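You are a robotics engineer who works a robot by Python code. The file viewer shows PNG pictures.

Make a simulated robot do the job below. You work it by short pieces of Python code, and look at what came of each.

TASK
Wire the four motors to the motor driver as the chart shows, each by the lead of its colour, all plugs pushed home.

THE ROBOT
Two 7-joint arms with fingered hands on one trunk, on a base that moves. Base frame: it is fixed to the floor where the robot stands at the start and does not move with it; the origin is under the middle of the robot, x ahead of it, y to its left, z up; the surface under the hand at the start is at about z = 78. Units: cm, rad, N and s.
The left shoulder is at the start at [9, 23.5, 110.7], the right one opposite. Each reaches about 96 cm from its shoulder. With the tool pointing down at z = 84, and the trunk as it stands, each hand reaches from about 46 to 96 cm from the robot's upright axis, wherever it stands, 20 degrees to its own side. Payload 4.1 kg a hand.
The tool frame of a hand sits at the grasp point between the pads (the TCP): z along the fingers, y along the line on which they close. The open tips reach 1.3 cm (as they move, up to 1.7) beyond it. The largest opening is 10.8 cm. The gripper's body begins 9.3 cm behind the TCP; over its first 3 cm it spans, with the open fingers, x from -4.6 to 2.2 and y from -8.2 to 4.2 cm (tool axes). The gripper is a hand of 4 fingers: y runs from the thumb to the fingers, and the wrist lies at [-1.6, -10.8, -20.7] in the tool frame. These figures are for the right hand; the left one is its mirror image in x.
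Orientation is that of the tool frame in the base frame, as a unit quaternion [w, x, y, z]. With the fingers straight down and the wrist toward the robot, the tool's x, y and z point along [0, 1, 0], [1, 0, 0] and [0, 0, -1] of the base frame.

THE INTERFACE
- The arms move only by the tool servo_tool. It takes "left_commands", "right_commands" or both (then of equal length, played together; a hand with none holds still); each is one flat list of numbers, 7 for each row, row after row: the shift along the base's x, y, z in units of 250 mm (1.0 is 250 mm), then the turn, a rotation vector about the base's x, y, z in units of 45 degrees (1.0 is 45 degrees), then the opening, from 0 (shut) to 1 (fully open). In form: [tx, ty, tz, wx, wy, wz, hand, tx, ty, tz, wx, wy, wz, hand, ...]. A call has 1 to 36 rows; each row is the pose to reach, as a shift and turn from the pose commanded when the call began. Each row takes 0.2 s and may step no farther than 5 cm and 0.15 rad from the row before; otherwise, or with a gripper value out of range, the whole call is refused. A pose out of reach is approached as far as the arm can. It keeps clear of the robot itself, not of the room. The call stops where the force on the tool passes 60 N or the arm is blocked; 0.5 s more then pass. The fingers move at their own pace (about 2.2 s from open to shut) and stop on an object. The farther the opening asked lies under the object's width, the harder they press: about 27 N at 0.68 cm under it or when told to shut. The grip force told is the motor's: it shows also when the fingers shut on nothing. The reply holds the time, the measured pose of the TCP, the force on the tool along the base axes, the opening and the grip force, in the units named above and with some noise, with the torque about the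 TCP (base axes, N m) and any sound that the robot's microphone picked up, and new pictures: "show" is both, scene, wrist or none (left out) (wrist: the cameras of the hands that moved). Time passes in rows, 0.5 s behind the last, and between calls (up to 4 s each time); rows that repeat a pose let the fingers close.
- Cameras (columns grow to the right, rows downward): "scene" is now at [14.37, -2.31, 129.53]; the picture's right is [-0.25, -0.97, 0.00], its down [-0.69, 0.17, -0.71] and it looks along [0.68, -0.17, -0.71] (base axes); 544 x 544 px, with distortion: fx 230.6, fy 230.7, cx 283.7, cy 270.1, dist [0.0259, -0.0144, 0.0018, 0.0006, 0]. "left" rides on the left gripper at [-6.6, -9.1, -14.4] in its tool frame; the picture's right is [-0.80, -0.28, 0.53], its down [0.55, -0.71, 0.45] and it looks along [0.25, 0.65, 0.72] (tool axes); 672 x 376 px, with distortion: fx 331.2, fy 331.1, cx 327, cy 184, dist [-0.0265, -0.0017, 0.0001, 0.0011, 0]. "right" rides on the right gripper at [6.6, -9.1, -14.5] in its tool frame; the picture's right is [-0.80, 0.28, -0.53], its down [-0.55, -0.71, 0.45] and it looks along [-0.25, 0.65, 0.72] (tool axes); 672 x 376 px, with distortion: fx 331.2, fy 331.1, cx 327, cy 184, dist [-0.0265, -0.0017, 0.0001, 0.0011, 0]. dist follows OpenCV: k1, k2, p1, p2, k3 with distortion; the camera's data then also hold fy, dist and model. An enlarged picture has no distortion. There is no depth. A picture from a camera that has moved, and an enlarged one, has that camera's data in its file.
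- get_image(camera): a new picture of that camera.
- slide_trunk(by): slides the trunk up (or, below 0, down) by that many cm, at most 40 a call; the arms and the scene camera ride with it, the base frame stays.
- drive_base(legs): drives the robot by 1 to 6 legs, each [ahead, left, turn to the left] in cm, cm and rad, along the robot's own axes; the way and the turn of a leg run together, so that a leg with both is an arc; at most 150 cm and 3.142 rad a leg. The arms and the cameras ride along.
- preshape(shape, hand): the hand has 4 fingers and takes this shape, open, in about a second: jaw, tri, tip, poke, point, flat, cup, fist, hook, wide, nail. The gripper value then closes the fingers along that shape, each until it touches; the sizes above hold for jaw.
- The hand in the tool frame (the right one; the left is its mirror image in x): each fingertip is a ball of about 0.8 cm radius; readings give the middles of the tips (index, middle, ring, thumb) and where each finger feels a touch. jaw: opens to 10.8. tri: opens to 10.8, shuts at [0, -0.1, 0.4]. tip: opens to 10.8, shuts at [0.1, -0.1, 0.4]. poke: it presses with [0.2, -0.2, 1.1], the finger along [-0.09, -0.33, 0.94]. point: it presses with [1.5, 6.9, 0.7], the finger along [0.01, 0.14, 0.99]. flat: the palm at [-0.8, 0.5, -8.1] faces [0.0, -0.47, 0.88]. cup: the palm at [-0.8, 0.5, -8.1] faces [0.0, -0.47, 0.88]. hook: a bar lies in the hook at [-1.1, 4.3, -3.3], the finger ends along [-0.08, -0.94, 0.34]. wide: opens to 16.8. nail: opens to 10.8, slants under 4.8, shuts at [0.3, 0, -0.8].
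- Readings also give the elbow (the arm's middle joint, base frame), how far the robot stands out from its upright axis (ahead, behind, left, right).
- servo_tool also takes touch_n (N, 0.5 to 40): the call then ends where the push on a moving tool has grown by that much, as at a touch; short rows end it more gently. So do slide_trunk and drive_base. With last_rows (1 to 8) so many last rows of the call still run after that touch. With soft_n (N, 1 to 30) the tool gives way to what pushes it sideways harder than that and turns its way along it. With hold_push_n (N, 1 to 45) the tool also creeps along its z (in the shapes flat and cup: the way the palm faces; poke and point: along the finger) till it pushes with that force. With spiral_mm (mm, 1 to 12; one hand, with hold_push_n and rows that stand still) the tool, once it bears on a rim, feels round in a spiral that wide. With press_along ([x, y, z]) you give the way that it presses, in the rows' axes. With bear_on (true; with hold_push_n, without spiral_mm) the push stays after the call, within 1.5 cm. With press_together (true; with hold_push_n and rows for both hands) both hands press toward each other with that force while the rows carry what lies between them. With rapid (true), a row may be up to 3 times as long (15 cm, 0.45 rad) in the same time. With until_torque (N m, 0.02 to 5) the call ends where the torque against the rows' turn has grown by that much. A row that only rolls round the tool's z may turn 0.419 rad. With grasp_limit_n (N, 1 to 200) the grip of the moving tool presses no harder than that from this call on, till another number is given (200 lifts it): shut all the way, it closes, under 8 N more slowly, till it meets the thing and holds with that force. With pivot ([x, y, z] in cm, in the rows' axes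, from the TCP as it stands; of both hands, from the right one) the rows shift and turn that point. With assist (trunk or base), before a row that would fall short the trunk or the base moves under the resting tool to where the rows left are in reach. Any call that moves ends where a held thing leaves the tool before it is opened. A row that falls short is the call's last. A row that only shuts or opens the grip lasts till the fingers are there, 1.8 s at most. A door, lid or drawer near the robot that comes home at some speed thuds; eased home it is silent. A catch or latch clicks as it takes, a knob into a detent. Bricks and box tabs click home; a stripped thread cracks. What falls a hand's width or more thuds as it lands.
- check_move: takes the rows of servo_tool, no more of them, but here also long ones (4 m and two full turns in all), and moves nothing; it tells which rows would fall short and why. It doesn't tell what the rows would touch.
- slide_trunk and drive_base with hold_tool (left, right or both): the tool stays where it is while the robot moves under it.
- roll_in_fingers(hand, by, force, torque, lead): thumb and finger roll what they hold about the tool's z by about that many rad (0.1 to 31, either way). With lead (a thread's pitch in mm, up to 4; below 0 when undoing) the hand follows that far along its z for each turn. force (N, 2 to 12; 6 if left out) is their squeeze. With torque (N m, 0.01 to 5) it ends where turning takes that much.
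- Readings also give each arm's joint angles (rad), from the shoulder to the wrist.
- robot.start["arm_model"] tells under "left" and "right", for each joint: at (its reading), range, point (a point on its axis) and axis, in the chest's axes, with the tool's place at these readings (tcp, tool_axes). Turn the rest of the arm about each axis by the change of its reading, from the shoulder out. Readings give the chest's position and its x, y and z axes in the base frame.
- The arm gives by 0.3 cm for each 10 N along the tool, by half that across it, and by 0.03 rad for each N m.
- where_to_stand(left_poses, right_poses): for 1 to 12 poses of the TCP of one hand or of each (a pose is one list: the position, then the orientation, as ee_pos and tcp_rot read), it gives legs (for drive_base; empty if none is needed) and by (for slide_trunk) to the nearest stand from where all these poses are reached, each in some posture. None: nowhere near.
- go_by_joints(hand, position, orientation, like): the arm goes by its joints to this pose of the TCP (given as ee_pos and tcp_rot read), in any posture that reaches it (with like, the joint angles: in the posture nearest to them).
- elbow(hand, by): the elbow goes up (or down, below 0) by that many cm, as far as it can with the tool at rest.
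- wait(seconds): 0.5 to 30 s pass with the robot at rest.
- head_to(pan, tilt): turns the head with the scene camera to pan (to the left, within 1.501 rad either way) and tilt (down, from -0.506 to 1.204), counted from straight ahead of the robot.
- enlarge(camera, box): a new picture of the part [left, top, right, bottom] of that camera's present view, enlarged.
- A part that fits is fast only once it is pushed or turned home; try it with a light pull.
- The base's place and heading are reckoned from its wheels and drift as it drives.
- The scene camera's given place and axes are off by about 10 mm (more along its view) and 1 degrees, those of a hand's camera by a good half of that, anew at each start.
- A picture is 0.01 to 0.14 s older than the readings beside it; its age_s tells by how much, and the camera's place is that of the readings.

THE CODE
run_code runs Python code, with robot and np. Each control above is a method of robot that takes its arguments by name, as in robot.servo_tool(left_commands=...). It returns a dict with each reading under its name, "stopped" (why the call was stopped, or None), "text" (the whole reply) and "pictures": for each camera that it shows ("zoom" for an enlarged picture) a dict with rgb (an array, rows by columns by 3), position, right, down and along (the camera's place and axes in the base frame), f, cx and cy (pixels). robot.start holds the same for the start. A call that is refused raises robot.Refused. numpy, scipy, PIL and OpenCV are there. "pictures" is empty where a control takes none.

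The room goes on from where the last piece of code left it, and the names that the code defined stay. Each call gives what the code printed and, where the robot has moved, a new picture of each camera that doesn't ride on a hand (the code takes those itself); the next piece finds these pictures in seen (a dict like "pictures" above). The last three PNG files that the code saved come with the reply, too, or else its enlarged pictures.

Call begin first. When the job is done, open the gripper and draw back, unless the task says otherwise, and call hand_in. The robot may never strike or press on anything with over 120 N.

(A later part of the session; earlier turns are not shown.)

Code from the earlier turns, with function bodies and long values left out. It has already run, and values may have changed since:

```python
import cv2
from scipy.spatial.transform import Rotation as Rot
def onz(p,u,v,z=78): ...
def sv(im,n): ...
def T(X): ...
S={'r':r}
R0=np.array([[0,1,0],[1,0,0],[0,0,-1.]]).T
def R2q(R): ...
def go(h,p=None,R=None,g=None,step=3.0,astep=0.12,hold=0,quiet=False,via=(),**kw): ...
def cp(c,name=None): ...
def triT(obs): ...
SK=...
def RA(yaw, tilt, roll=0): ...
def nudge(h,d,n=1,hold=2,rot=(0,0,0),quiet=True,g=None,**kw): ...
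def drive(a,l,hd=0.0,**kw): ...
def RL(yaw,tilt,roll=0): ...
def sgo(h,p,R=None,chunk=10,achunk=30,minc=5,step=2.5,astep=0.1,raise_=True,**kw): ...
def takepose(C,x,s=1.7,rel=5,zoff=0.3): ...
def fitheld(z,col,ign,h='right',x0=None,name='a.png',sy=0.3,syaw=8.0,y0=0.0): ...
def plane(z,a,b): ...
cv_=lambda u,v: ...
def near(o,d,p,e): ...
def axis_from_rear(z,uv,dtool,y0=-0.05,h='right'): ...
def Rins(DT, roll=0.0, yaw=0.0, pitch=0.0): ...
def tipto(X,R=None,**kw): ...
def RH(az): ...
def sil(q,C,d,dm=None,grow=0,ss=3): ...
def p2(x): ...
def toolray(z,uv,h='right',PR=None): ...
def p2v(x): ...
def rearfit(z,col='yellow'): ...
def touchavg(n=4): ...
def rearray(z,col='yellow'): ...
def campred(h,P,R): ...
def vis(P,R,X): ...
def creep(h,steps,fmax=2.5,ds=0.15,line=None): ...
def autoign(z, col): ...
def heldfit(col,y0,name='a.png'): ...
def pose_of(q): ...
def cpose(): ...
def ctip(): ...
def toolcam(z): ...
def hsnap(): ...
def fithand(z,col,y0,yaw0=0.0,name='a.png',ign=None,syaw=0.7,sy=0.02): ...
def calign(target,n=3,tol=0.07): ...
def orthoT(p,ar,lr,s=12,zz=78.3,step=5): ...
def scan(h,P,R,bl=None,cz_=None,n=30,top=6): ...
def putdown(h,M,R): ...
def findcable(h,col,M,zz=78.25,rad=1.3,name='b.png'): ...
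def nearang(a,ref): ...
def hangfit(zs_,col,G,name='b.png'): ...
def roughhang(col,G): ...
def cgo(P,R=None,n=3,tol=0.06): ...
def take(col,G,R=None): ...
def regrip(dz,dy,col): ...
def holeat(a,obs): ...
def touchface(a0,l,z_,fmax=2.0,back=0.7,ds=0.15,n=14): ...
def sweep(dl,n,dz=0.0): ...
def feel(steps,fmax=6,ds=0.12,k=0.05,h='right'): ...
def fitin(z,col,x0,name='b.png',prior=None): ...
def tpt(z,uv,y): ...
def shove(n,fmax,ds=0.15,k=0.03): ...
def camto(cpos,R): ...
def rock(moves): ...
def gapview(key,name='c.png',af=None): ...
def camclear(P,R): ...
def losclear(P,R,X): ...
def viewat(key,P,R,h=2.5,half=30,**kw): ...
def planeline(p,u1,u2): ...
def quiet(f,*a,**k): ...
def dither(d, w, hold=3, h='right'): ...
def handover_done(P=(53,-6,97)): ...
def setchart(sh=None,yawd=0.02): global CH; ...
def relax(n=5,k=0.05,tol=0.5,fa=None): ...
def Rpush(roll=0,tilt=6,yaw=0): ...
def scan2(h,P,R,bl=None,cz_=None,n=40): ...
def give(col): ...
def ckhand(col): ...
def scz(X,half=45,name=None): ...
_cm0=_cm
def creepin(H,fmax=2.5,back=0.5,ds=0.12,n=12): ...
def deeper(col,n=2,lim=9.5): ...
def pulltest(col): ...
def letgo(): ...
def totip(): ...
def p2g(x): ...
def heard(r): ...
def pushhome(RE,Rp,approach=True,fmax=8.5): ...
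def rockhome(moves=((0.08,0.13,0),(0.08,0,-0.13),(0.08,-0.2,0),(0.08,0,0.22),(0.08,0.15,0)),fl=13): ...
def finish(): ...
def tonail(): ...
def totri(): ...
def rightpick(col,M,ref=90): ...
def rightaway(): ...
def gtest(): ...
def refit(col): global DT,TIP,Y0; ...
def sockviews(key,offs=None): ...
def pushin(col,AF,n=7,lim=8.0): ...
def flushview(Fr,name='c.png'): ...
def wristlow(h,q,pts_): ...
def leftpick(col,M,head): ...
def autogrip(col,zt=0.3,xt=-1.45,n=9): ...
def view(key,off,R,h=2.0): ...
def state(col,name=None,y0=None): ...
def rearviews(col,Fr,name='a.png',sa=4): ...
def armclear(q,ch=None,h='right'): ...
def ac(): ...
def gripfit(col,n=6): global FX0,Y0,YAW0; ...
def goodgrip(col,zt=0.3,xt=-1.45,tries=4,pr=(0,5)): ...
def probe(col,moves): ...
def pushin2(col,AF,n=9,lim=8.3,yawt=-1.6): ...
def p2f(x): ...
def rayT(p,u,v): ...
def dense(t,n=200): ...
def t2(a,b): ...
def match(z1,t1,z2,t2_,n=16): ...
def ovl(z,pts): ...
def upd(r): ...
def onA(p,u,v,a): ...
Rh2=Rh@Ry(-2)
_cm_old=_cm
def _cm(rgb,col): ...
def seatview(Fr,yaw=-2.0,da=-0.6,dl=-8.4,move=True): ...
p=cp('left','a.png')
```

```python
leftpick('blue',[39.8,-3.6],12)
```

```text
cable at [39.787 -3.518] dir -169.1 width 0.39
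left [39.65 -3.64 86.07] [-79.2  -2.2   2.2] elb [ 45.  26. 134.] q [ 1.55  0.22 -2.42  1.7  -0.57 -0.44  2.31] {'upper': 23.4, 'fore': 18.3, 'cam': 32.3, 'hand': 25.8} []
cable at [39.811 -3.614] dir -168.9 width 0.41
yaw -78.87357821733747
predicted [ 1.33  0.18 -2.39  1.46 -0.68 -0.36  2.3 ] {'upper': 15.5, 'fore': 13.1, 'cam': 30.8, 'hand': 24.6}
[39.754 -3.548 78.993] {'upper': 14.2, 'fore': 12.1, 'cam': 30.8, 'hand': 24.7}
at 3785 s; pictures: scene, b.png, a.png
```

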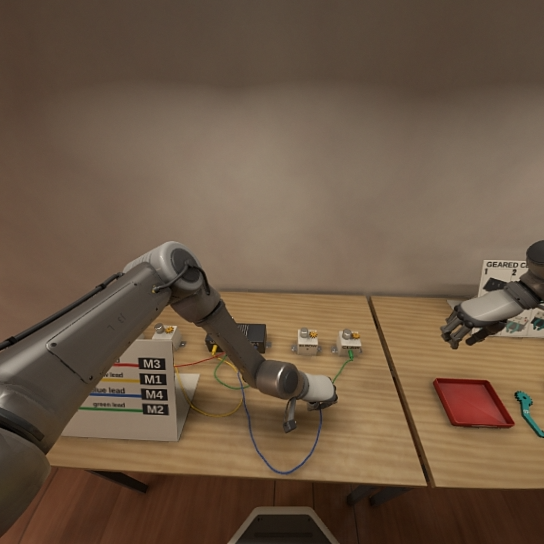

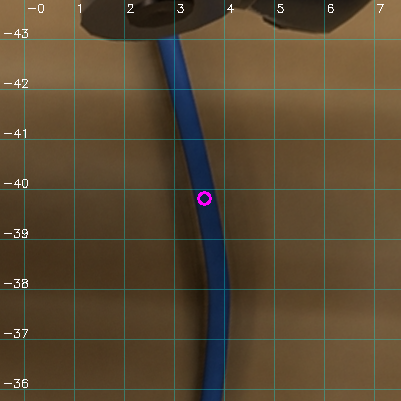

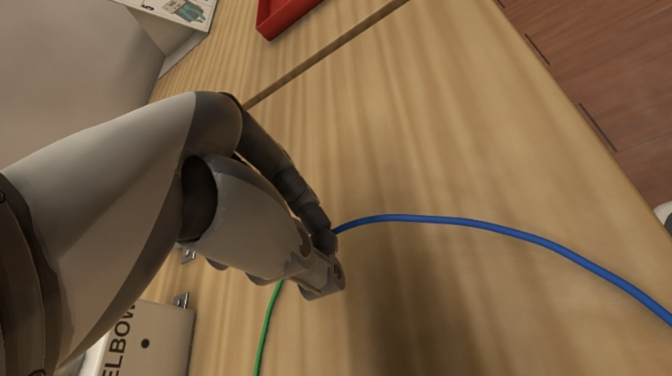

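```python
G=give('blue')
```

```text
left [41.94 -0.02 98.32] [-96.  -16.8   6.1] elb [ 42.  46. 130.] q [ 1.27  0.72 -1.86  1.85 -0.9   0.04  1.94] {'upper': 18.9, 'fore': 11.8, 'cam': 24.2, 'hand': 18.8} []
right [ 45.95 -15.91  94.99] [-0.5  0.2 90.1] elb [  5. -43. 108.] q [-0.09  0.78 -0.27  1.68  2.53 -0.7  -0.3 ] {'upper': 71.9, 'fore': 65.7, 'cam': 66.6, 'hand': 55.9} []
right [45.02 -7.09 92.18] [ 0.2 -0.3 89.8] elb [  4. -39. 105.] q [-0.08  0.62 -0.35  1.72  2.35 -0.6  -0.28] {'upper': 70.4, 'fore': 56.9, 'cam': 57.7, 'hand': 47.0} []
hang [45.693 -1.212 93.758] 5.5
at 3801 s; pictures: scene, b.png, a.png
```

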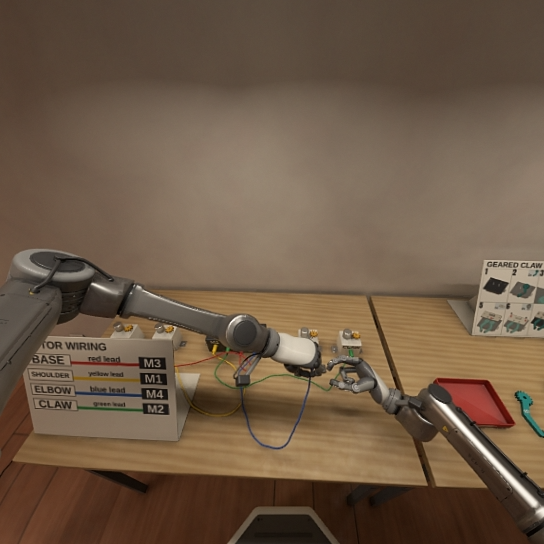

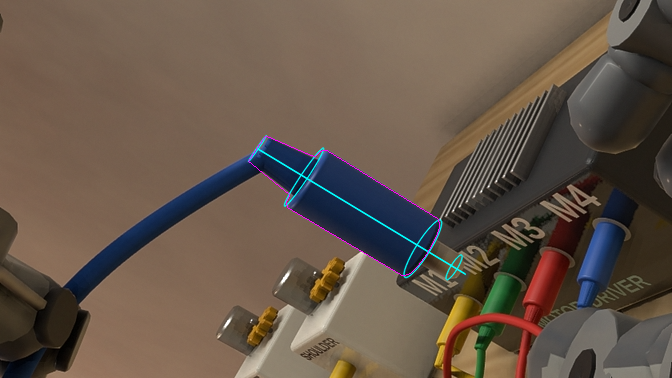

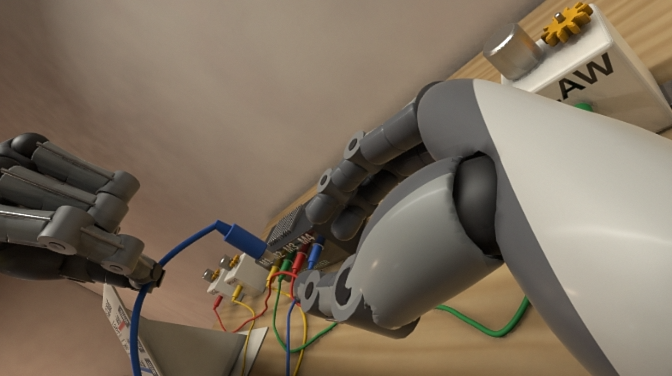

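```python
G,Pg=take('blue',G,R=Rh2)
g=goodgrip('blue',zt=0.32,xt=-1.36)
```

```text
hang [45.534 -1.508 94.011] 20.7
hang [45.784 -1.136 93.798] 9.0
hang [45.831 -0.756 93.825] 7.9
at [45.434 -1.787 95.543] want [45.634 -1.807 95.473]
touch idx/mid/thumb [[nan, nan, nan], [nan, nan, nan], [nan, nan, nan]] w 0.0 g 5.7
missed
at 3827 s; pictures: scene, a.png
```

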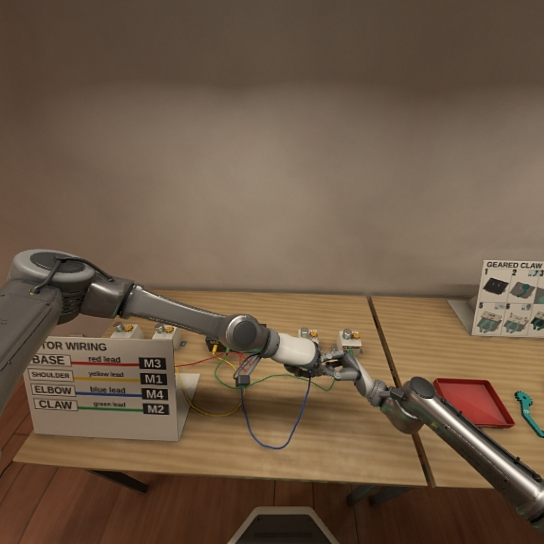

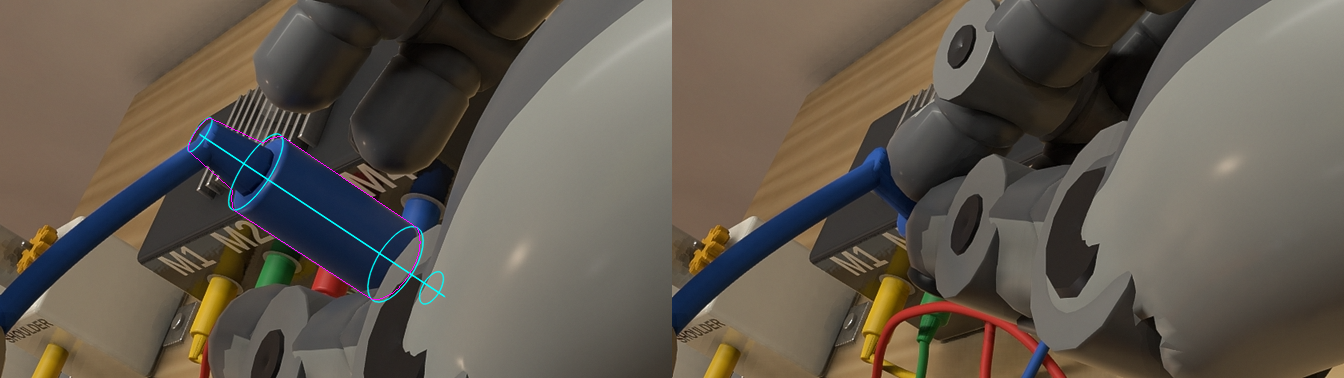

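```python
r=go('right',g=0.25,hold=3,quiet=True)
r=nudge('right',[0,-5,0],n=4,hold=0)
r=nudge('left',[0,0,5],n=6,hold=1); r=nudge('right',[0,0,3],n=3,hold=1)
upd(robot.wait(seconds=2))
G=roughhang('blue',[45.8,-1.0,98.8]); cp('right','a.png');
```

```text
hang [45.826 -0.947 98.49 ] 4.9
at 3836 s; pictures: scene, b.png, a.png
```

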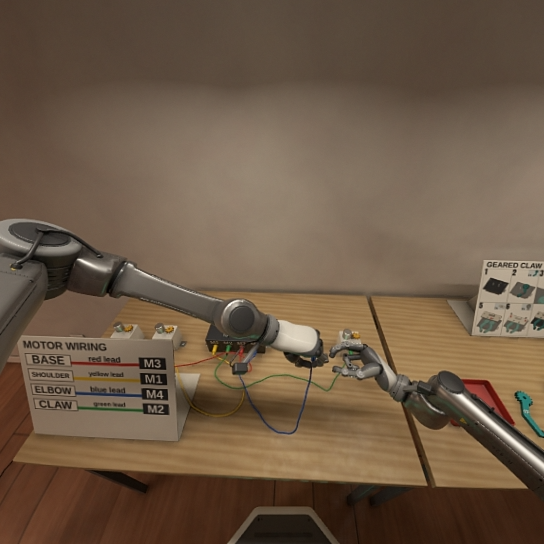

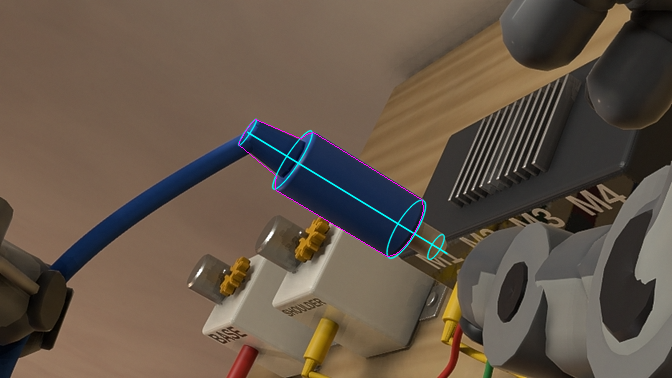

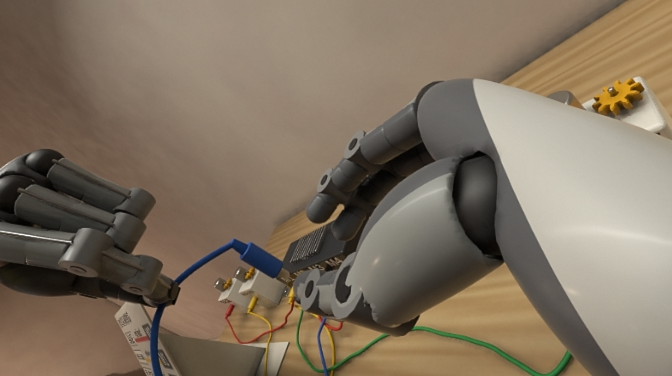

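```python
G,Pg=take('blue',G,R=Rh2)
g=goodgrip('blue',zt=0.32,xt=-1.38)
```

```text
hang [45.65  -1.157 98.559] 13.3
hang [45.747 -1.019 98.478] 6.7
hang [45.766 -0.847 98.474] 8.2
at [ 45.908  -1.302 100.107] want [ 45.75   -1.456 100.02 ]
touch idx/mid/thumb [[0.98, 0.65, 0.3], [-0.95, 0.63, 0.3], [0.04, -0.63, 0.22]] w 0.91 g 6.2
   mean z 0.264 dz -0.0 yaw -0.5 pitch -6.2 tip [-2.1  -0.01 -0.06]
next zt 0.38
touch idx/mid/thumb [[0.9, 0.44, 0.39], [-0.91, 0.49, 0.32], [0.01, -0.81, 0.22]] w 0.77 g 6.4
   mean z 0.29 dz -0.07 yaw 1.2 pitch 2.9 tip [-2.26 -0.12  0.28]
touch idx/mid/thumb [[1.0, 0.51, 0.19], [-0.88, 0.5, 0.3], [-0.01, -0.78, 0.15]] w 0.87 g 10.0
   mean z 0.195 dz 0.11 yaw -0.8 pitch 1.0 tip [-2.26 -0.17  0.13]
ok zt 0.38125000000000003
at 3881 s; pictures: scene, a.png, b.png
```

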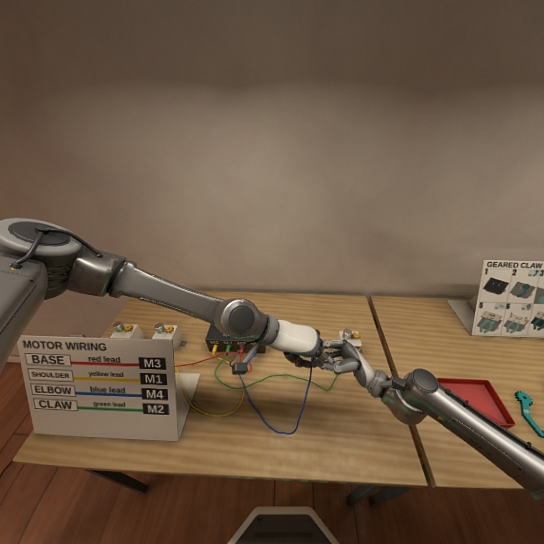

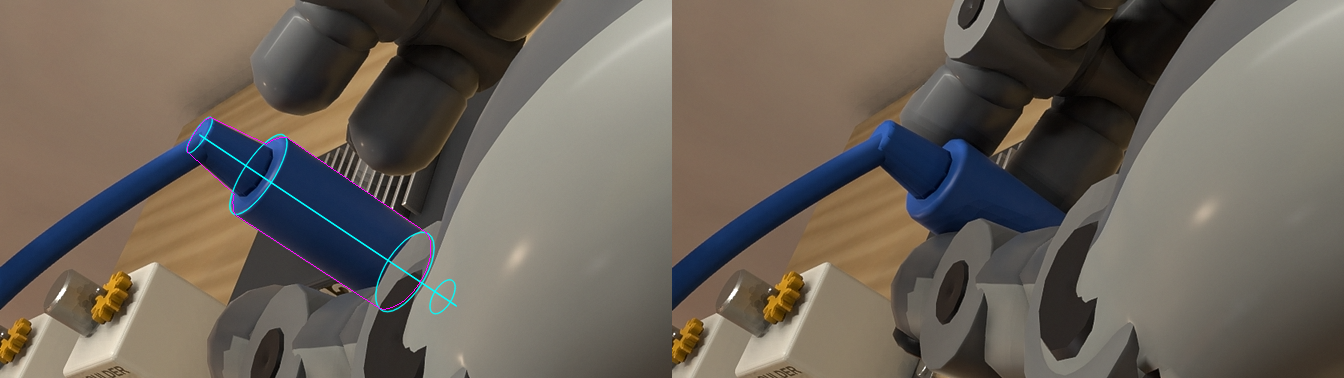

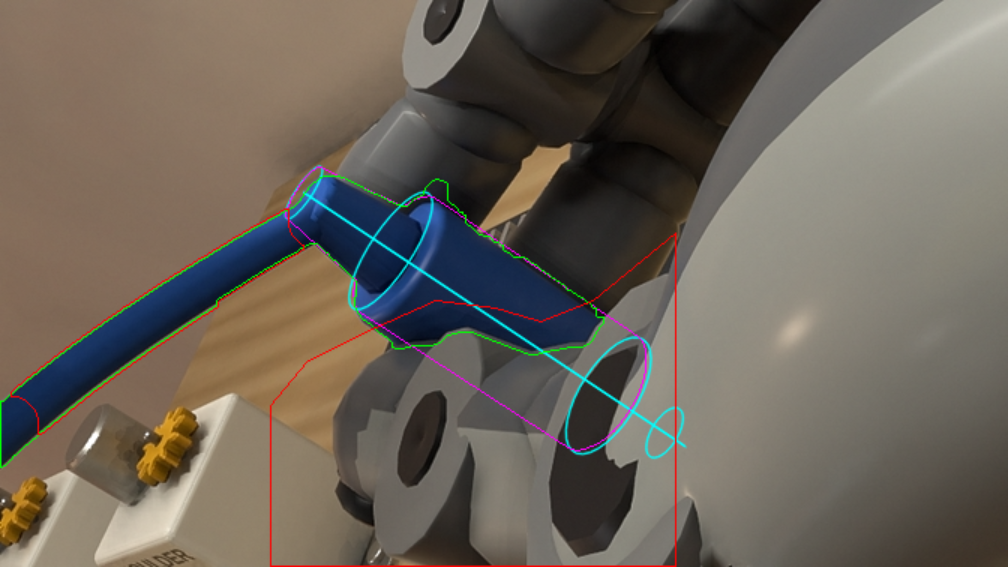

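```python
def _cm(rgb,col):
    if col!='blue': return _cm_old(rgb,col)
    m,grey=_cm0(rgb,col)
    a=cv2.GaussianBlur(rgb,(0,0),0.8).astype(np.float32)+1; R_,G_,B_=a[...,0],a[...,1],a[...,2]
    e=B_-0.66*R_; strong=(B_/R_>1.45)&(B_-R_>10)
    med=np.median((B_-R_)[strong]) if strong.sum()>50 else 20
    core=(B_/R_>np.interp(med,[20,45],[1.25,1.5]))&(B_-R_>max(6,0.3*med))&(B_>G_*1.15)
    core=cv2.morphologyEx(core.astype(np.uint8),cv2.MORPH_OPEN,np.ones((3,3),np.uint8))
    k=lambda n: cv2.getStructuringElement(cv2.MORPH_ELLIPSE,(n,n))
    lev=cv2.dilate(np.where(core>0,e,0).astype(np.float32),k(9))
    m=(cv2.dilate(core,k(5))>0)&(e>0.47*lev)
    m=cv2.morphologyEx(m.astype(np.uint8),cv2.MORPH_CLOSE,np.ones((5,5),np.uint8))
    m=cv2.morphologyEx(m,cv2.MORPH_OPEN,np.ones((3,3),np.uint8))
    return m,(grey&(1-m)).astype(np.uint8)
g=gripfit('blue')
go('right',g=0.0,hold=5,grasp_limit_n=10,quiet=True); upd(robot.wait(seconds=3)); g=gripfit('blue')
upd(robot.wait(seconds=3)); g=gripfit('blue')
```

```text
touch idx/mid/thumb [[1.01, 0.46, 0.3], [-0.92, 0.59, 0.28], [0.01, -0.74, 0.24]] w 0.78 g 5.3
   mean z 0.263 dz -0.02 yaw 3.4 pitch 7.9 tip [-2.29  0.03  0.59]
touch idx/mid/thumb [[1.01, 0.37, 0.2], [-0.91, 0.5, 0.31], [0.02, -0.81, 0.19]] w 0.66 g 9.8
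   mean z 0.222 dz 0.11 yaw 2.6 pitch 10.0 tip [-2.3  -0.08  0.56]
touch idx/mid/thumb [[0.98, 0.41, 0.22], [-0.96, 0.5, 0.31], [0.01, -0.78, 0.19]] w 0.64 g 10.2
   mean z 0.228 dz 0.09 yaw 1.7 pitch 7.5 tip [-2.31 -0.09  0.47]
at 3897 s; pictures: scene, b.png
```

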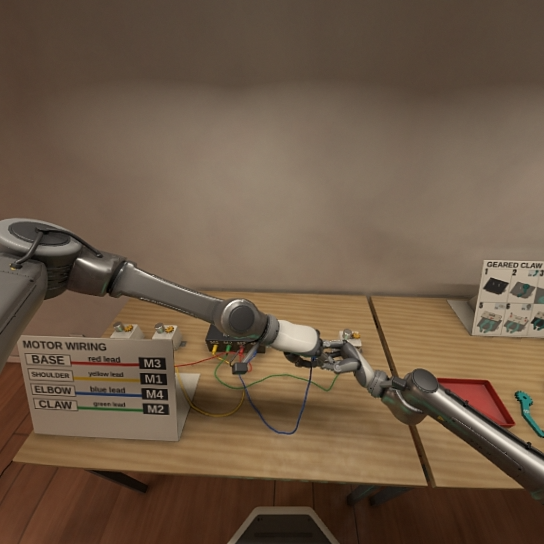

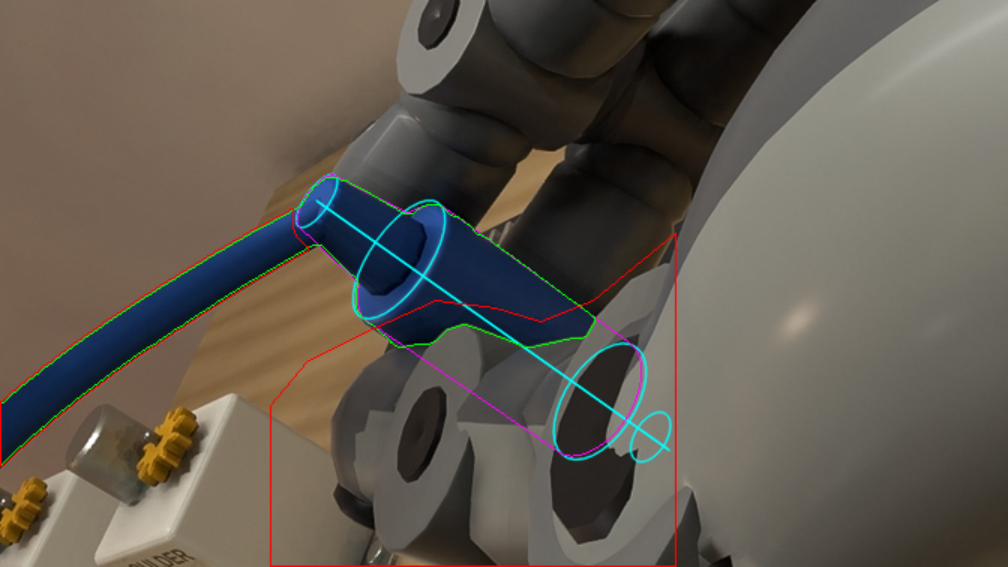

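```python
go('right',g=0.25,hold=3,quiet=True,grasp_limit_n=6); upd(robot.wait(seconds=1.5))
g=goodgrip('blue',zt=0.38,xt=-1.38)
```

```text
touch idx/mid/thumb [[0.91, 0.39, 0.28], [-0.87, 0.49, 0.41], [0.03, -0.81, 0.27]] w 0.8 g 6.0
   mean z 0.307 dz 0.14 yaw 2.1 pitch 8.9 tip [-2.22 -0.1   0.74]
next zt 0.4
touch idx/mid/thumb [[1.01, 0.41, 0.29], [-0.9, 0.5, 0.28], [0.0, -0.79, 0.26]] w 0.7 g 6.6
   mean z 0.273 dz -0.0 yaw 2.0 pitch 3.2 tip [-2.24 -0.08  0.38]
touch idx/mid/thumb [[1.0, 0.41, 0.33], [-0.99, 0.5, 0.3], [0.02, -0.8, 0.28]] w 0.66 g 9.7
   mean z 0.298 dz -0.03 yaw 2.2 pitch 3.6 tip [-2.23 -0.09  0.35]
ok zt 0.3983333333333334
at 3931 s; pictures: scene, a.png, b.png
```

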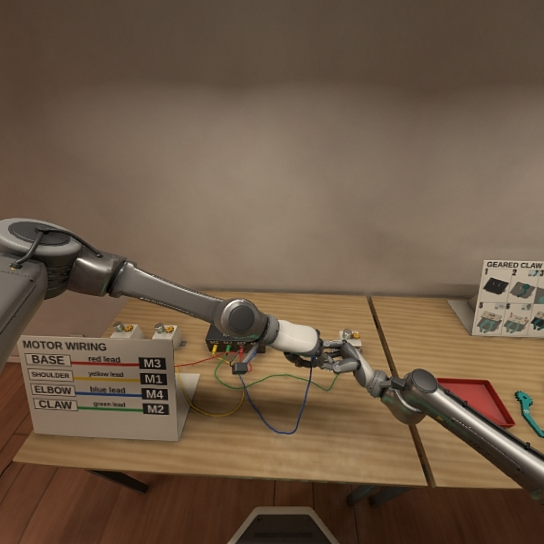

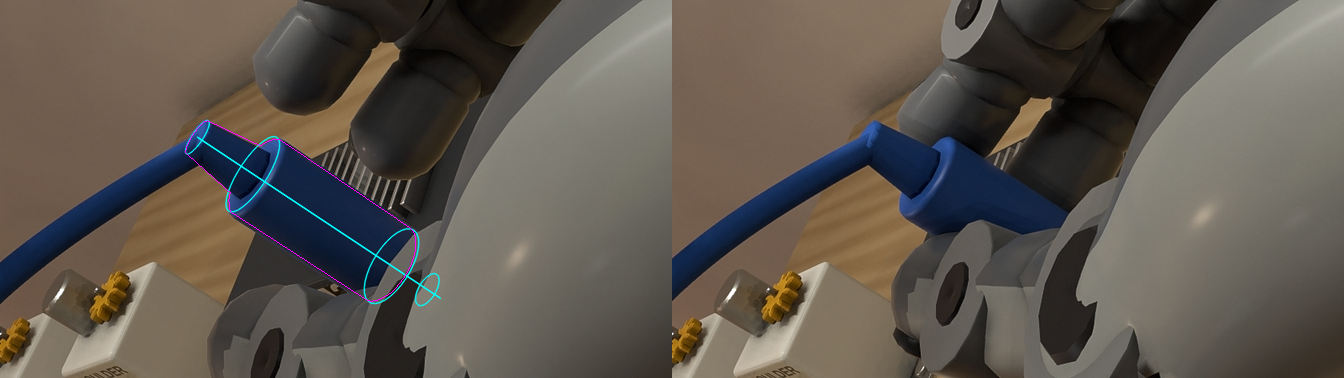

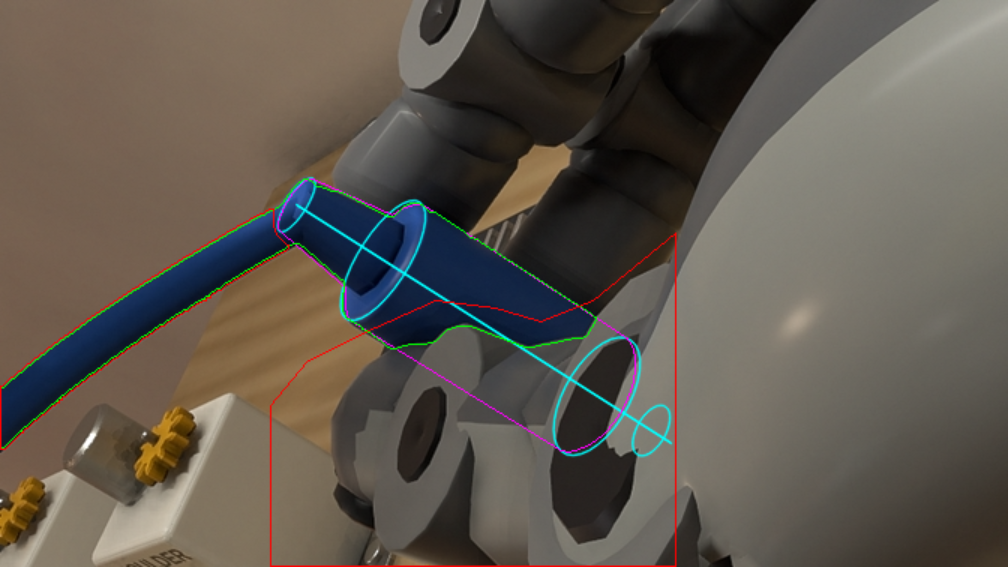

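```python
handover_done(P=(49,-2,93))
g=gripfit('blue'); TIP,DT=g[3],g[4]; print(TIP,DT)
```

```text
left [ 51.89  42.04 126.29] [-50.    0.1   0. ] elb [ 16.  66. 151.] q [ 1.92  1.72 -2.04  1.84 -0.84  0.79  2.4 ] {'upper': 47.7, 'fore': 34.9, 'cam': 36.3, 'hand': 25.4} []
right [49.1  -2.22 92.95] [90.1 -0.4 -0. ] elb [ 30. -41. 119.] q [ 0.74  0.85 -1.11  2.    1.3  -0.91 -0.46] {'upper': 67.9, 'fore': 42.9, 'cam': 47.0, 'hand': 34.3} []
touch idx/mid/thumb [[0.91, 0.37, 0.39], [-1.01, 0.39, 0.3], [-0.01, -0.83, 0.28]] w 0.56 g 5.6
   mean z 0.315 dz -0.09 yaw 0.9 pitch 0.8 tip [-2.38 -0.19  0.31]
[-2.377 -0.192  0.312] [-1.     0.013  0.014]
at 3947 s; pictures: scene, b.png
```

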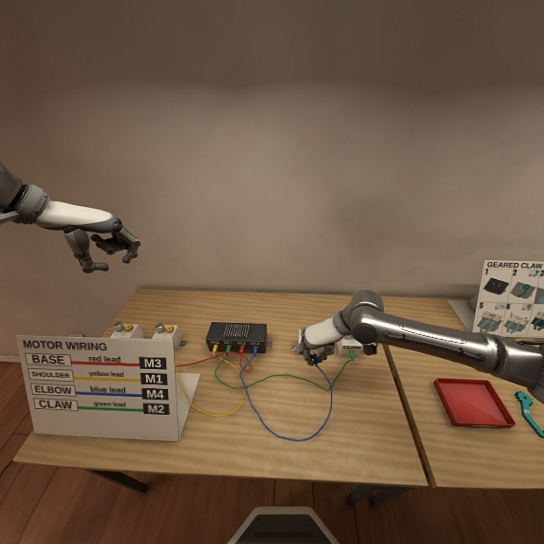

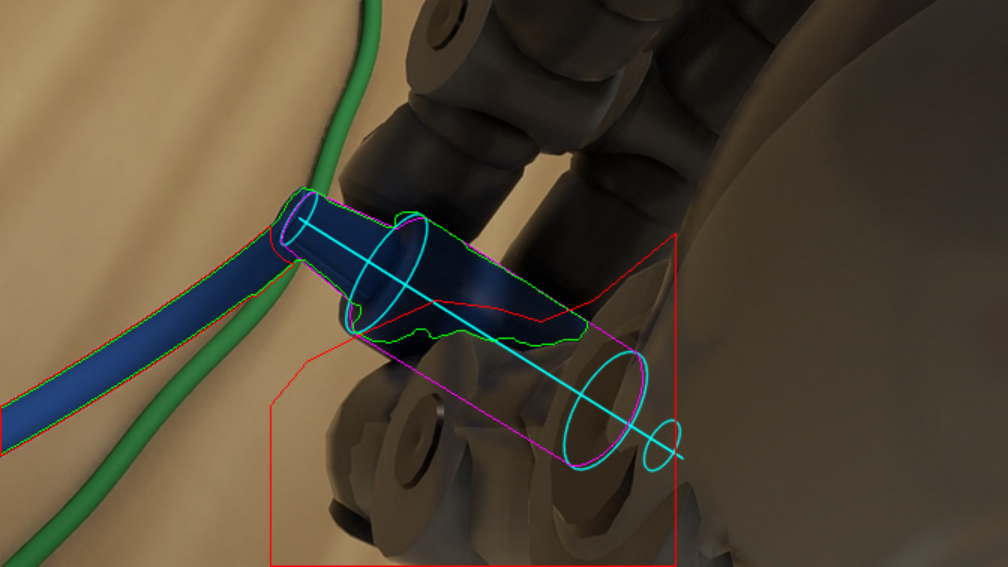

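```python
Ri=Rins(DT,17,yaw=-2.0,pitch=1.5); print(Rot.from_matrix(Ri@R0.T).as_euler('ZYX',degrees=True).round(1))
SK['ELBOW']=np.array([59.1,-1.2,82.35])
obs,X=sockviews('ELBOW',offs=(([-3,-8,9.5],RA(80,20,0)),([-3,5,11],RA(75,0,-15)),([-5.5,1.2,1.5],Ri)))
```

```text
[ 87.7 -17.   -2.1]
right [53.55 -8.61 91.19] [ 79.9  -0.  -19.6] elb [ 24. -44. 116.] q [ 0.53  0.92 -1.05  2.04  0.75 -0.74 -0.32] {'upper': 69.5, 'fore': 47.7, 'cam': 50.9, 'hand': 40.6} []
  hole [59.1   -1.624 82.131]
right [54.05  4.76 93.81] [75.1 15.  -0.1] elb [ 36. -30. 117.] q [ 0.87  0.56 -1.12  1.82  1.02 -1.24 -0.01] {'upper': 61.0, 'fore': 31.9, 'cam': 33.8, 'hand': 26.6} []
  hole [59.1   -2.122 81.847]
right [51.34  0.05 83.97] [ 87.2 -17.2  -1.6] elb [ 26. -38. 112.] q [ 0.55  0.7  -0.98  1.68  1.58 -0.71 -0.99] {'upper': 66.9, 'fore': 45.5, 'cam': 47.7, 'hand': 35.3} []
  hole [59.1   -1.567 81.969]
tri [58.709 -1.949 82.483] [0.08 0.13 0.16]
on z [array([58.95, -1.74, 82.3 ]), array([58.89, -2.06, 82.3 ]), array([58.69, -1.84, 82.3 ])]
at 3963 s; pictures: scene, b.png, c.png
```

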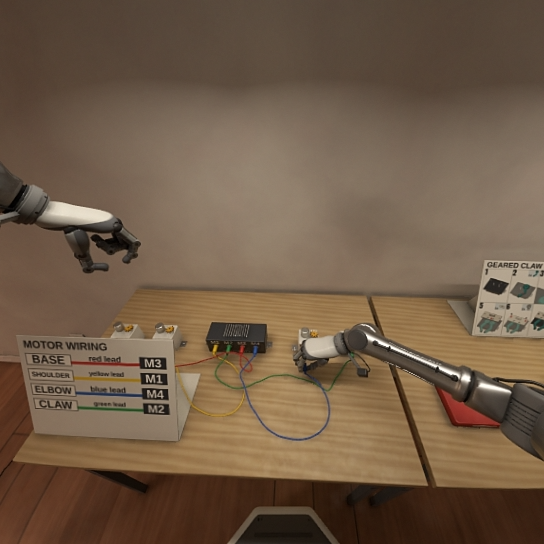

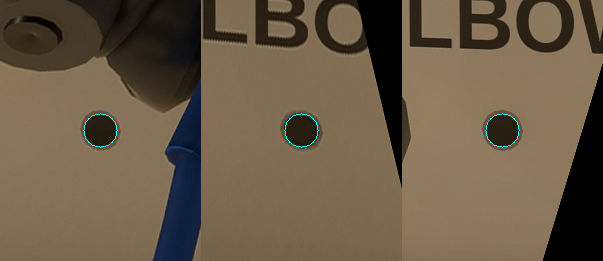

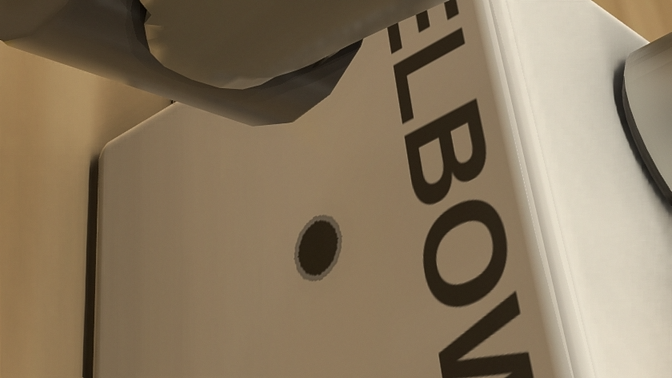

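```python
SK['ELBOW']=np.array([58.75,-1.9,82.4])
for off in ([-4.0,1.8,1.0],[-3.0,2.5,2.5]):
    o,im=view('ELBOW',np.array(off),Ri); obs.append(o)
X,e=triT(obs); print(X,e); print([T(onz(*o,82.4)).round(2) for o in obs])
r=go('right',g=0.0,hold=3,grasp_limit_n=9,quiet=True)
g=gripfit('blue'); print(S['r']['right_gripper_width'])
```

```text
right [52.24  0.18 83.68] [ 88.1 -17.   -2.6] elb [ 27. -37. 112.] q [ 0.57  0.69 -0.99  1.65  1.61 -0.7  -1.03] {'upper': 66.6, 'fore': 45.6, 'cam': 47.8, 'hand': 35.6} []
  hole [58.75  -1.767 82.446]
right [53.41  0.79 85.21] [ 87.4 -17.   -2. ] elb [ 28. -37. 112.] q [ 0.6   0.69 -0.98  1.65  1.6  -0.72 -0.98] {'upper': 66.3, 'fore': 44.9, 'cam': 47.0, 'hand': 35.0} []
  hole [58.75  -1.985 82.572]
[58.689 -1.942 82.53 ] [0.05 0.12 0.18 0.11 0.08]
[array([58.86, -1.81, 82.4 ]), array([58.85, -2.05, 82.4 ]), array([58.57, -1.93, 82.4 ]), array([58.8 , -1.73, 82.4 ]), array([58.92, -1.86, 82.4 ])]
touch idx/mid/thumb [[0.9, 0.28, 0.37], [-0.9, 0.4, 0.31], [-0.04, -0.88, 0.31]] w 0.49 g 9.5
   mean z 0.325 dz -0.07 yaw 3.1 pitch 2.7 tip [-2.36 -0.13  0.34]
0.49
at 3970 s; pictures: scene, b.png
```

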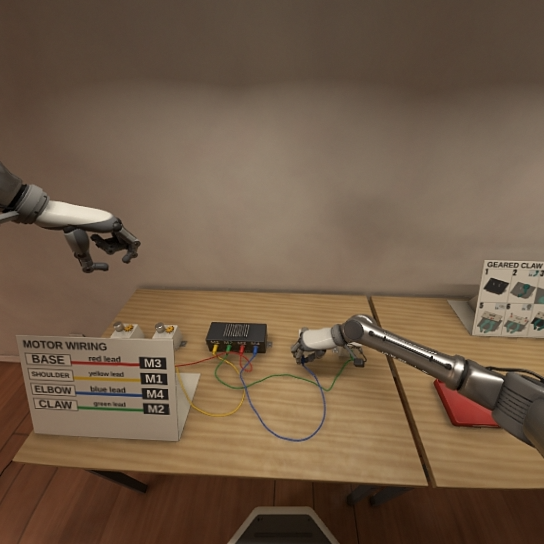

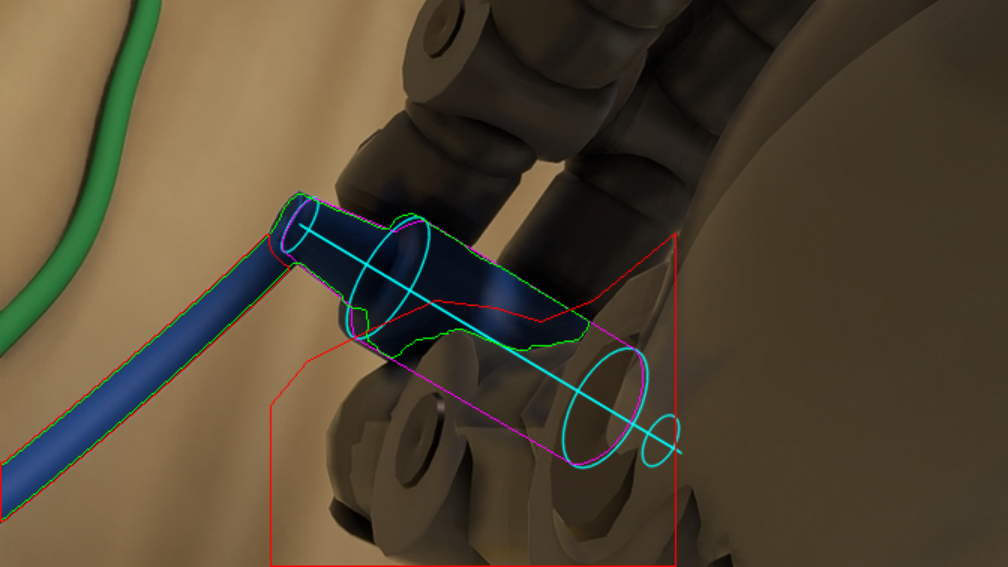

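```python
_cm_b=_cm
def _cm(rgb,col):
    m,grey=_cm_b(rgb,col)
    if col=='blue' and HANDMASK:
        a=cv2.GaussianBlur(rgb,(0,0),0.8).astype(np.float32); H_,W_=m.shape; yy,xx=np.mgrid[:H_,:W_]
        add=(cv2.dilate(m,cv2.getStructuringElement(cv2.MORPH_ELLIPSE,(25,25)))>0)&(a[...,2]-a[...,0]>-14)&(a[...,0]<75)&(yy>0.5*H_)&(xx<0.385*W_)&(yy<0.64*H_)
        m=cv2.morphologyEx(((m>0)|add).astype(np.uint8),cv2.MORPH_OPEN,np.ones((3,3),np.uint8))
    return m,grey
HANDMASK=True
YAW0=2.0; Y0=-0.25
Ts=[quiet(fithand,hsnap(),'blue',Y0,yaw0=YAW0,name='b.png') for i in range(2)]
for t,d in Ts: print(t.round(2),np.degrees(np.arcsin(d[1:])).round(1))
```

```text
[-2.29 -0.17  0.29] [2.1 0.9]
[-2.29 -0.14  0.33] [2.4 1.6]
at 3970 s; pictures: b.png
```

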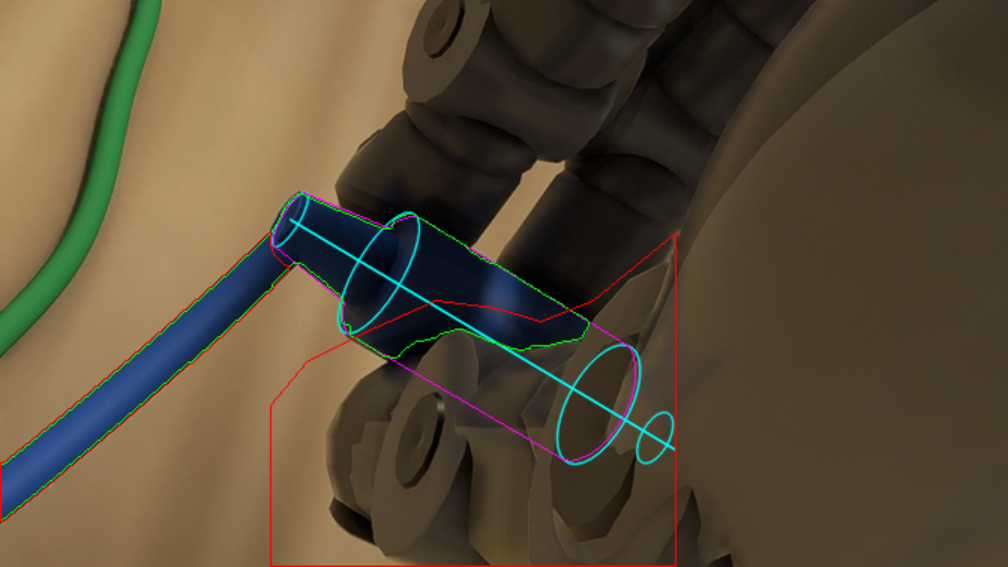

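```python
TIP=np.mean([t for t,d in Ts],0); DT=np.mean([d for t,d in Ts],0); DT/=np.linalg.norm(DT)
Ri=Rins(DT,17,yaw=-2.2,pitch=1.5); print(Rot.from_matrix(Ri@R0.T).as_euler('ZYX',degrees=True).round(1))
SK['ELBOW']=np.array([58.76,-1.89,82.44])
r=go('right',SK['ELBOW']+[-2.0,0,0.2]-Ri@TIP,Ri,step=0.8,hold=1,touch_n=3,quiet=True)
creepin(SK['ELBOW'],fmax=1.8); st=state('blue',name='a.png'); print(S['r']['right_gripper_width'])
```

```text
[ 85.9 -17.1  -2.1]
tip [58.173 -1.832 82.463]
[58.37 -2.05 82.7 ] [ 0.3 -0.4 -0.3] None []
[58.45 -1.81 82.44] [-0.1  0.2  0.2] None []
[58.53 -1.8  82.52] [-0.   0.3  0. ] None []
[58.64 -2.02 82.36] [-0.2 -0.2  0.3] None []
[58.6  -1.87 82.4 ] [-0.   0.1  0.1] None []
[58.85 -1.87 82.42] [-1.6 -0.  -0.3] None []
[58.95 -1.81 82.44] [-2.4  0.3 -0.1] None []
tip [58.92 -1.74 82.3 ] yaw/pitch [ 0.  -3.3] tooltip [-2.25 -0.14  0.46] F [-2.4  0.3 -0.1] g 8.7 [0.22, 0.38, None, 0.28] []
0.51
at 3982 s; pictures: scene, a.png
```

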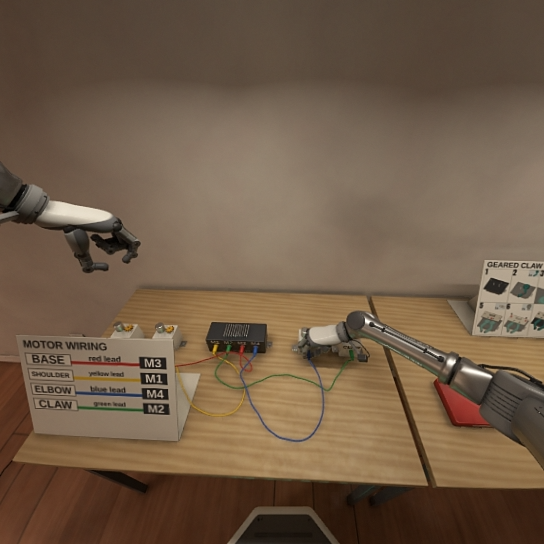

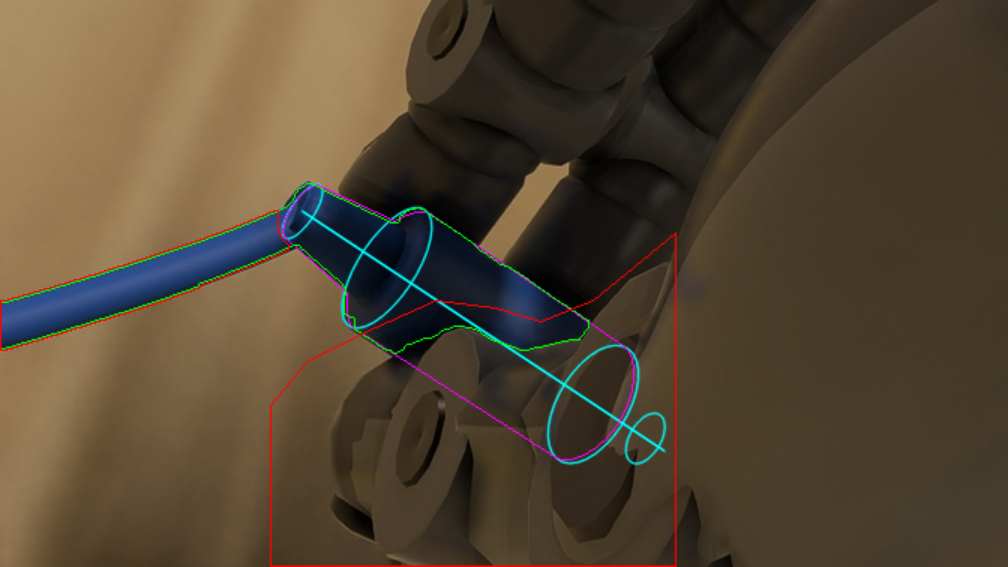

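```python
probe('blue',[[0,0.03,-0.15],[0.02,0.15,0],[0.0,-0.3,0],[0,0.15,-0.12],[0,0,0.12]])
```

```text
[ 0.    0.03 -0.15] tip [58.84 -1.78 82.37] yaw/pitch [-2.   0.8] tooltip [-2.28 -0.16  0.27] F [-0.9 -0.2  0.7] g 9.5 [0.23, 0.3, None, 0.27] []
[0.02 0.15 0.  ] tip [58.85 -1.71 82.31] yaw/pitch [-1.4 -0.6] tooltip [-2.29 -0.15  0.36] F [-0.3 -0.8  0.4] g 9.0 [0.32, 0.29, None, 0.23] []
[ 0.  -0.3  0. ] tip [58.85 -2.07 82.49] yaw/pitch [-2.6  2.2] tooltip [-2.28 -0.18  0.17] F [-0.7  1.4  0.3] g 9.8 [0.38, 0.27, None, 0.28] []
[ 0.    0.15 -0.12] tip [58.88 -1.93 82.39] yaw/pitch [-2.5  3.4] tooltip [-2.22 -0.15  0.13] F [-2.5  0.4  0.5] g 8.8 [0.4, 0.27, None, 0.28] []
[0.   0.   0.12] tip [58.89 -1.95 82.4 ] yaw/pitch [-3.   3.6] tooltip [-2.24 -0.18  0.12] F [-1.7 -0.3  0.2] g 8.9 [0.4, 0.39, None, 0.28] []
at 3988 s; pictures: scene, a.png
```

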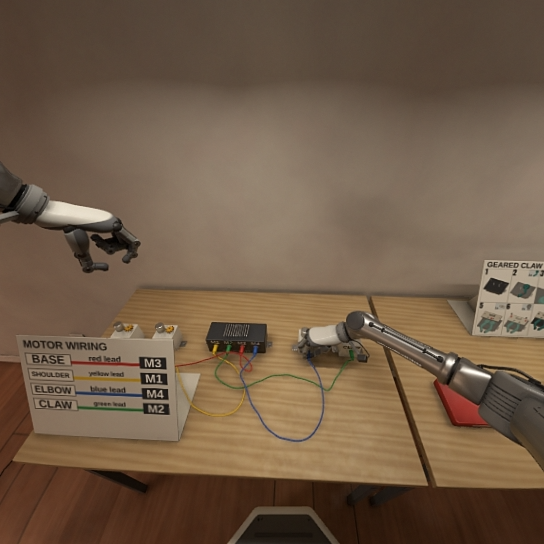

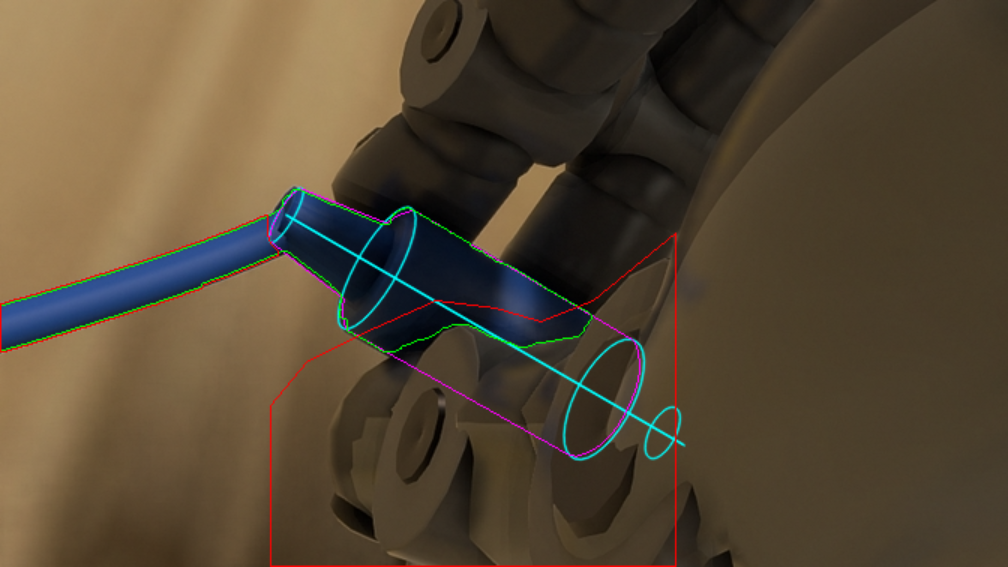

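```python
probe('blue',[[0.02,0.03,0.1]])
st=pushin2('blue',58.72)
```

```text
[0.02 0.03 0.1 ] tip [58.94 -1.78 82.33] yaw/pitch [-1.2 -0.3] tooltip [-2.25 -0.14  0.35] F [-1.2 -0.8 -0.2] g 9.1 [0.4, 0.35, None, 0.31] []
tip [58.94 -1.81 82.36] yaw/pitch [-1.6  0.2] tooltip [-2.25 -0.16  0.32] F [-1.2 -0.8 -0.2] g 9.1 [0.4, 0.35, None, 0.31] []
tip [59.06 -1.74 82.32] yaw/pitch [-1.8 -0. ] tooltip [-2.23 -0.17  0.31] F [-2.4 -1.1  0.1] g 8.4 [0.4, 0.32, None, 0.37] []
tip [58.97 -1.95 82.4 ] yaw/pitch [-2.4  1. ] tooltip [-2.21 -0.18  0.24] F [-4.7 -0.   0.1] g 9.5 [0.27, 0.34, None, 0.28] []
tip [59.09 -1.87 82.51] yaw/pitch [-1.9  0. ] tooltip [-2.23 -0.16  0.28] F [-5.1 -0.   0. ] g 8.7 [0.35, 0.31, None, 0.36] []
tip [59.06 -1.85 82.51] yaw/pitch [-1.3 -0.7] tooltip [-2.2  -0.15  0.32] F [-6.1  0.2  0.2] g 8.8 [0.31, 0.32, None, 0.3] []
tip [59.23 -1.88 82.5 ] yaw/pitch [-1.9 -0.2] tooltip [-2.19 -0.17  0.28] F [-8.3  0.3 -0.1] g 9.0 [0.25, 0.35, None, 0.28] []
at 3994 s; pictures: scene, a.png
```

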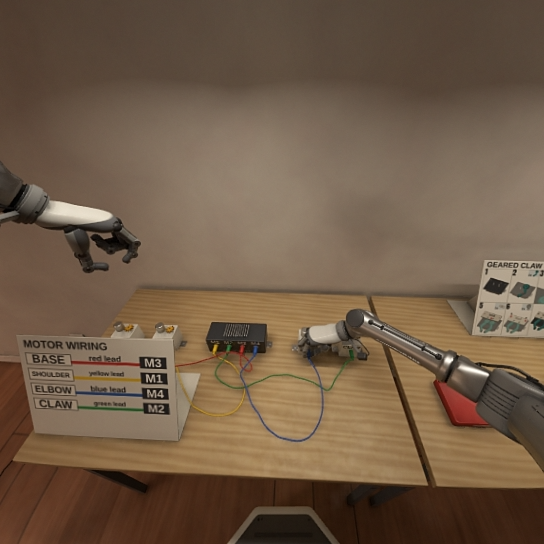

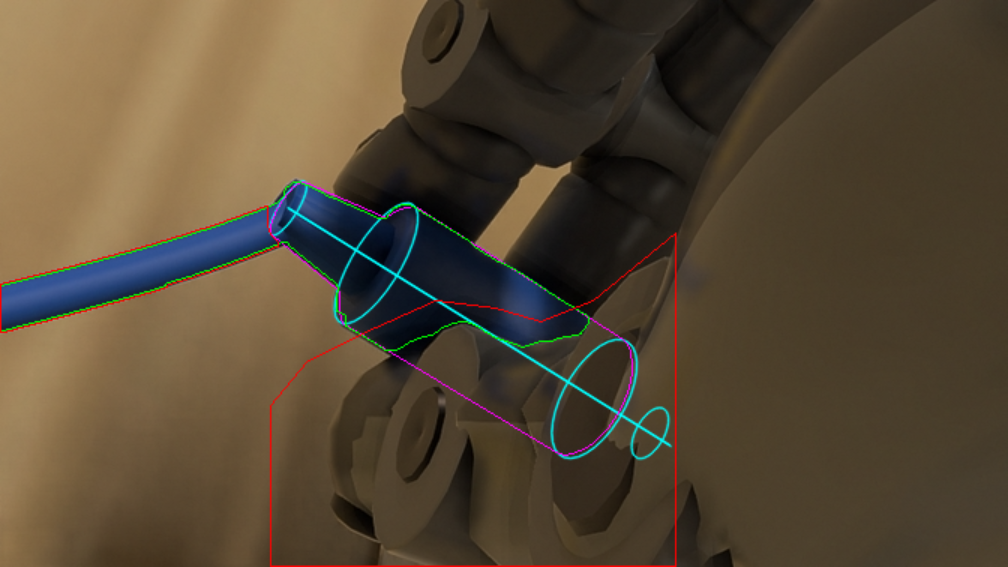

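```python
deeper('blue',n=2)
st=pulltest('blue')
```

```text
[59.38 -1.87 82.46] [-9.7  0.5  0.3] 0.46 8.9 [0.31, 0.34, None, 0.32] []
tip [59.25 -1.88 82.48] yaw/pitch [-1.7 -0.4] tooltip [-2.16 -0.17  0.28] F [-9.7  0.5  0.3] g 8.9 [0.31, 0.34, None, 0.32] []
[59.36 -1.87 82.48] [-6.4  0.1 -0.1]
[59.33 -1.99 82.45] [-4.1  0.3  0.2]
[59.31 -2.   82.44] [-1.6  0.7 -0.1]
[59.34 -1.95 82.5 ] [0.9 0.8 0.2]
[59.32 -1.96 82.5 ] [2.6 0.1 0.3]
tip [59.32 -2.04 82.61] yaw/pitch [-3.2  1.8] tooltip [-2.29 -0.2   0.18] F [2.6 0.1 0.3] g 9.0 [0.29, 0.32, None, 0.36] []
at 3999 s; pictures: scene, a.png
```

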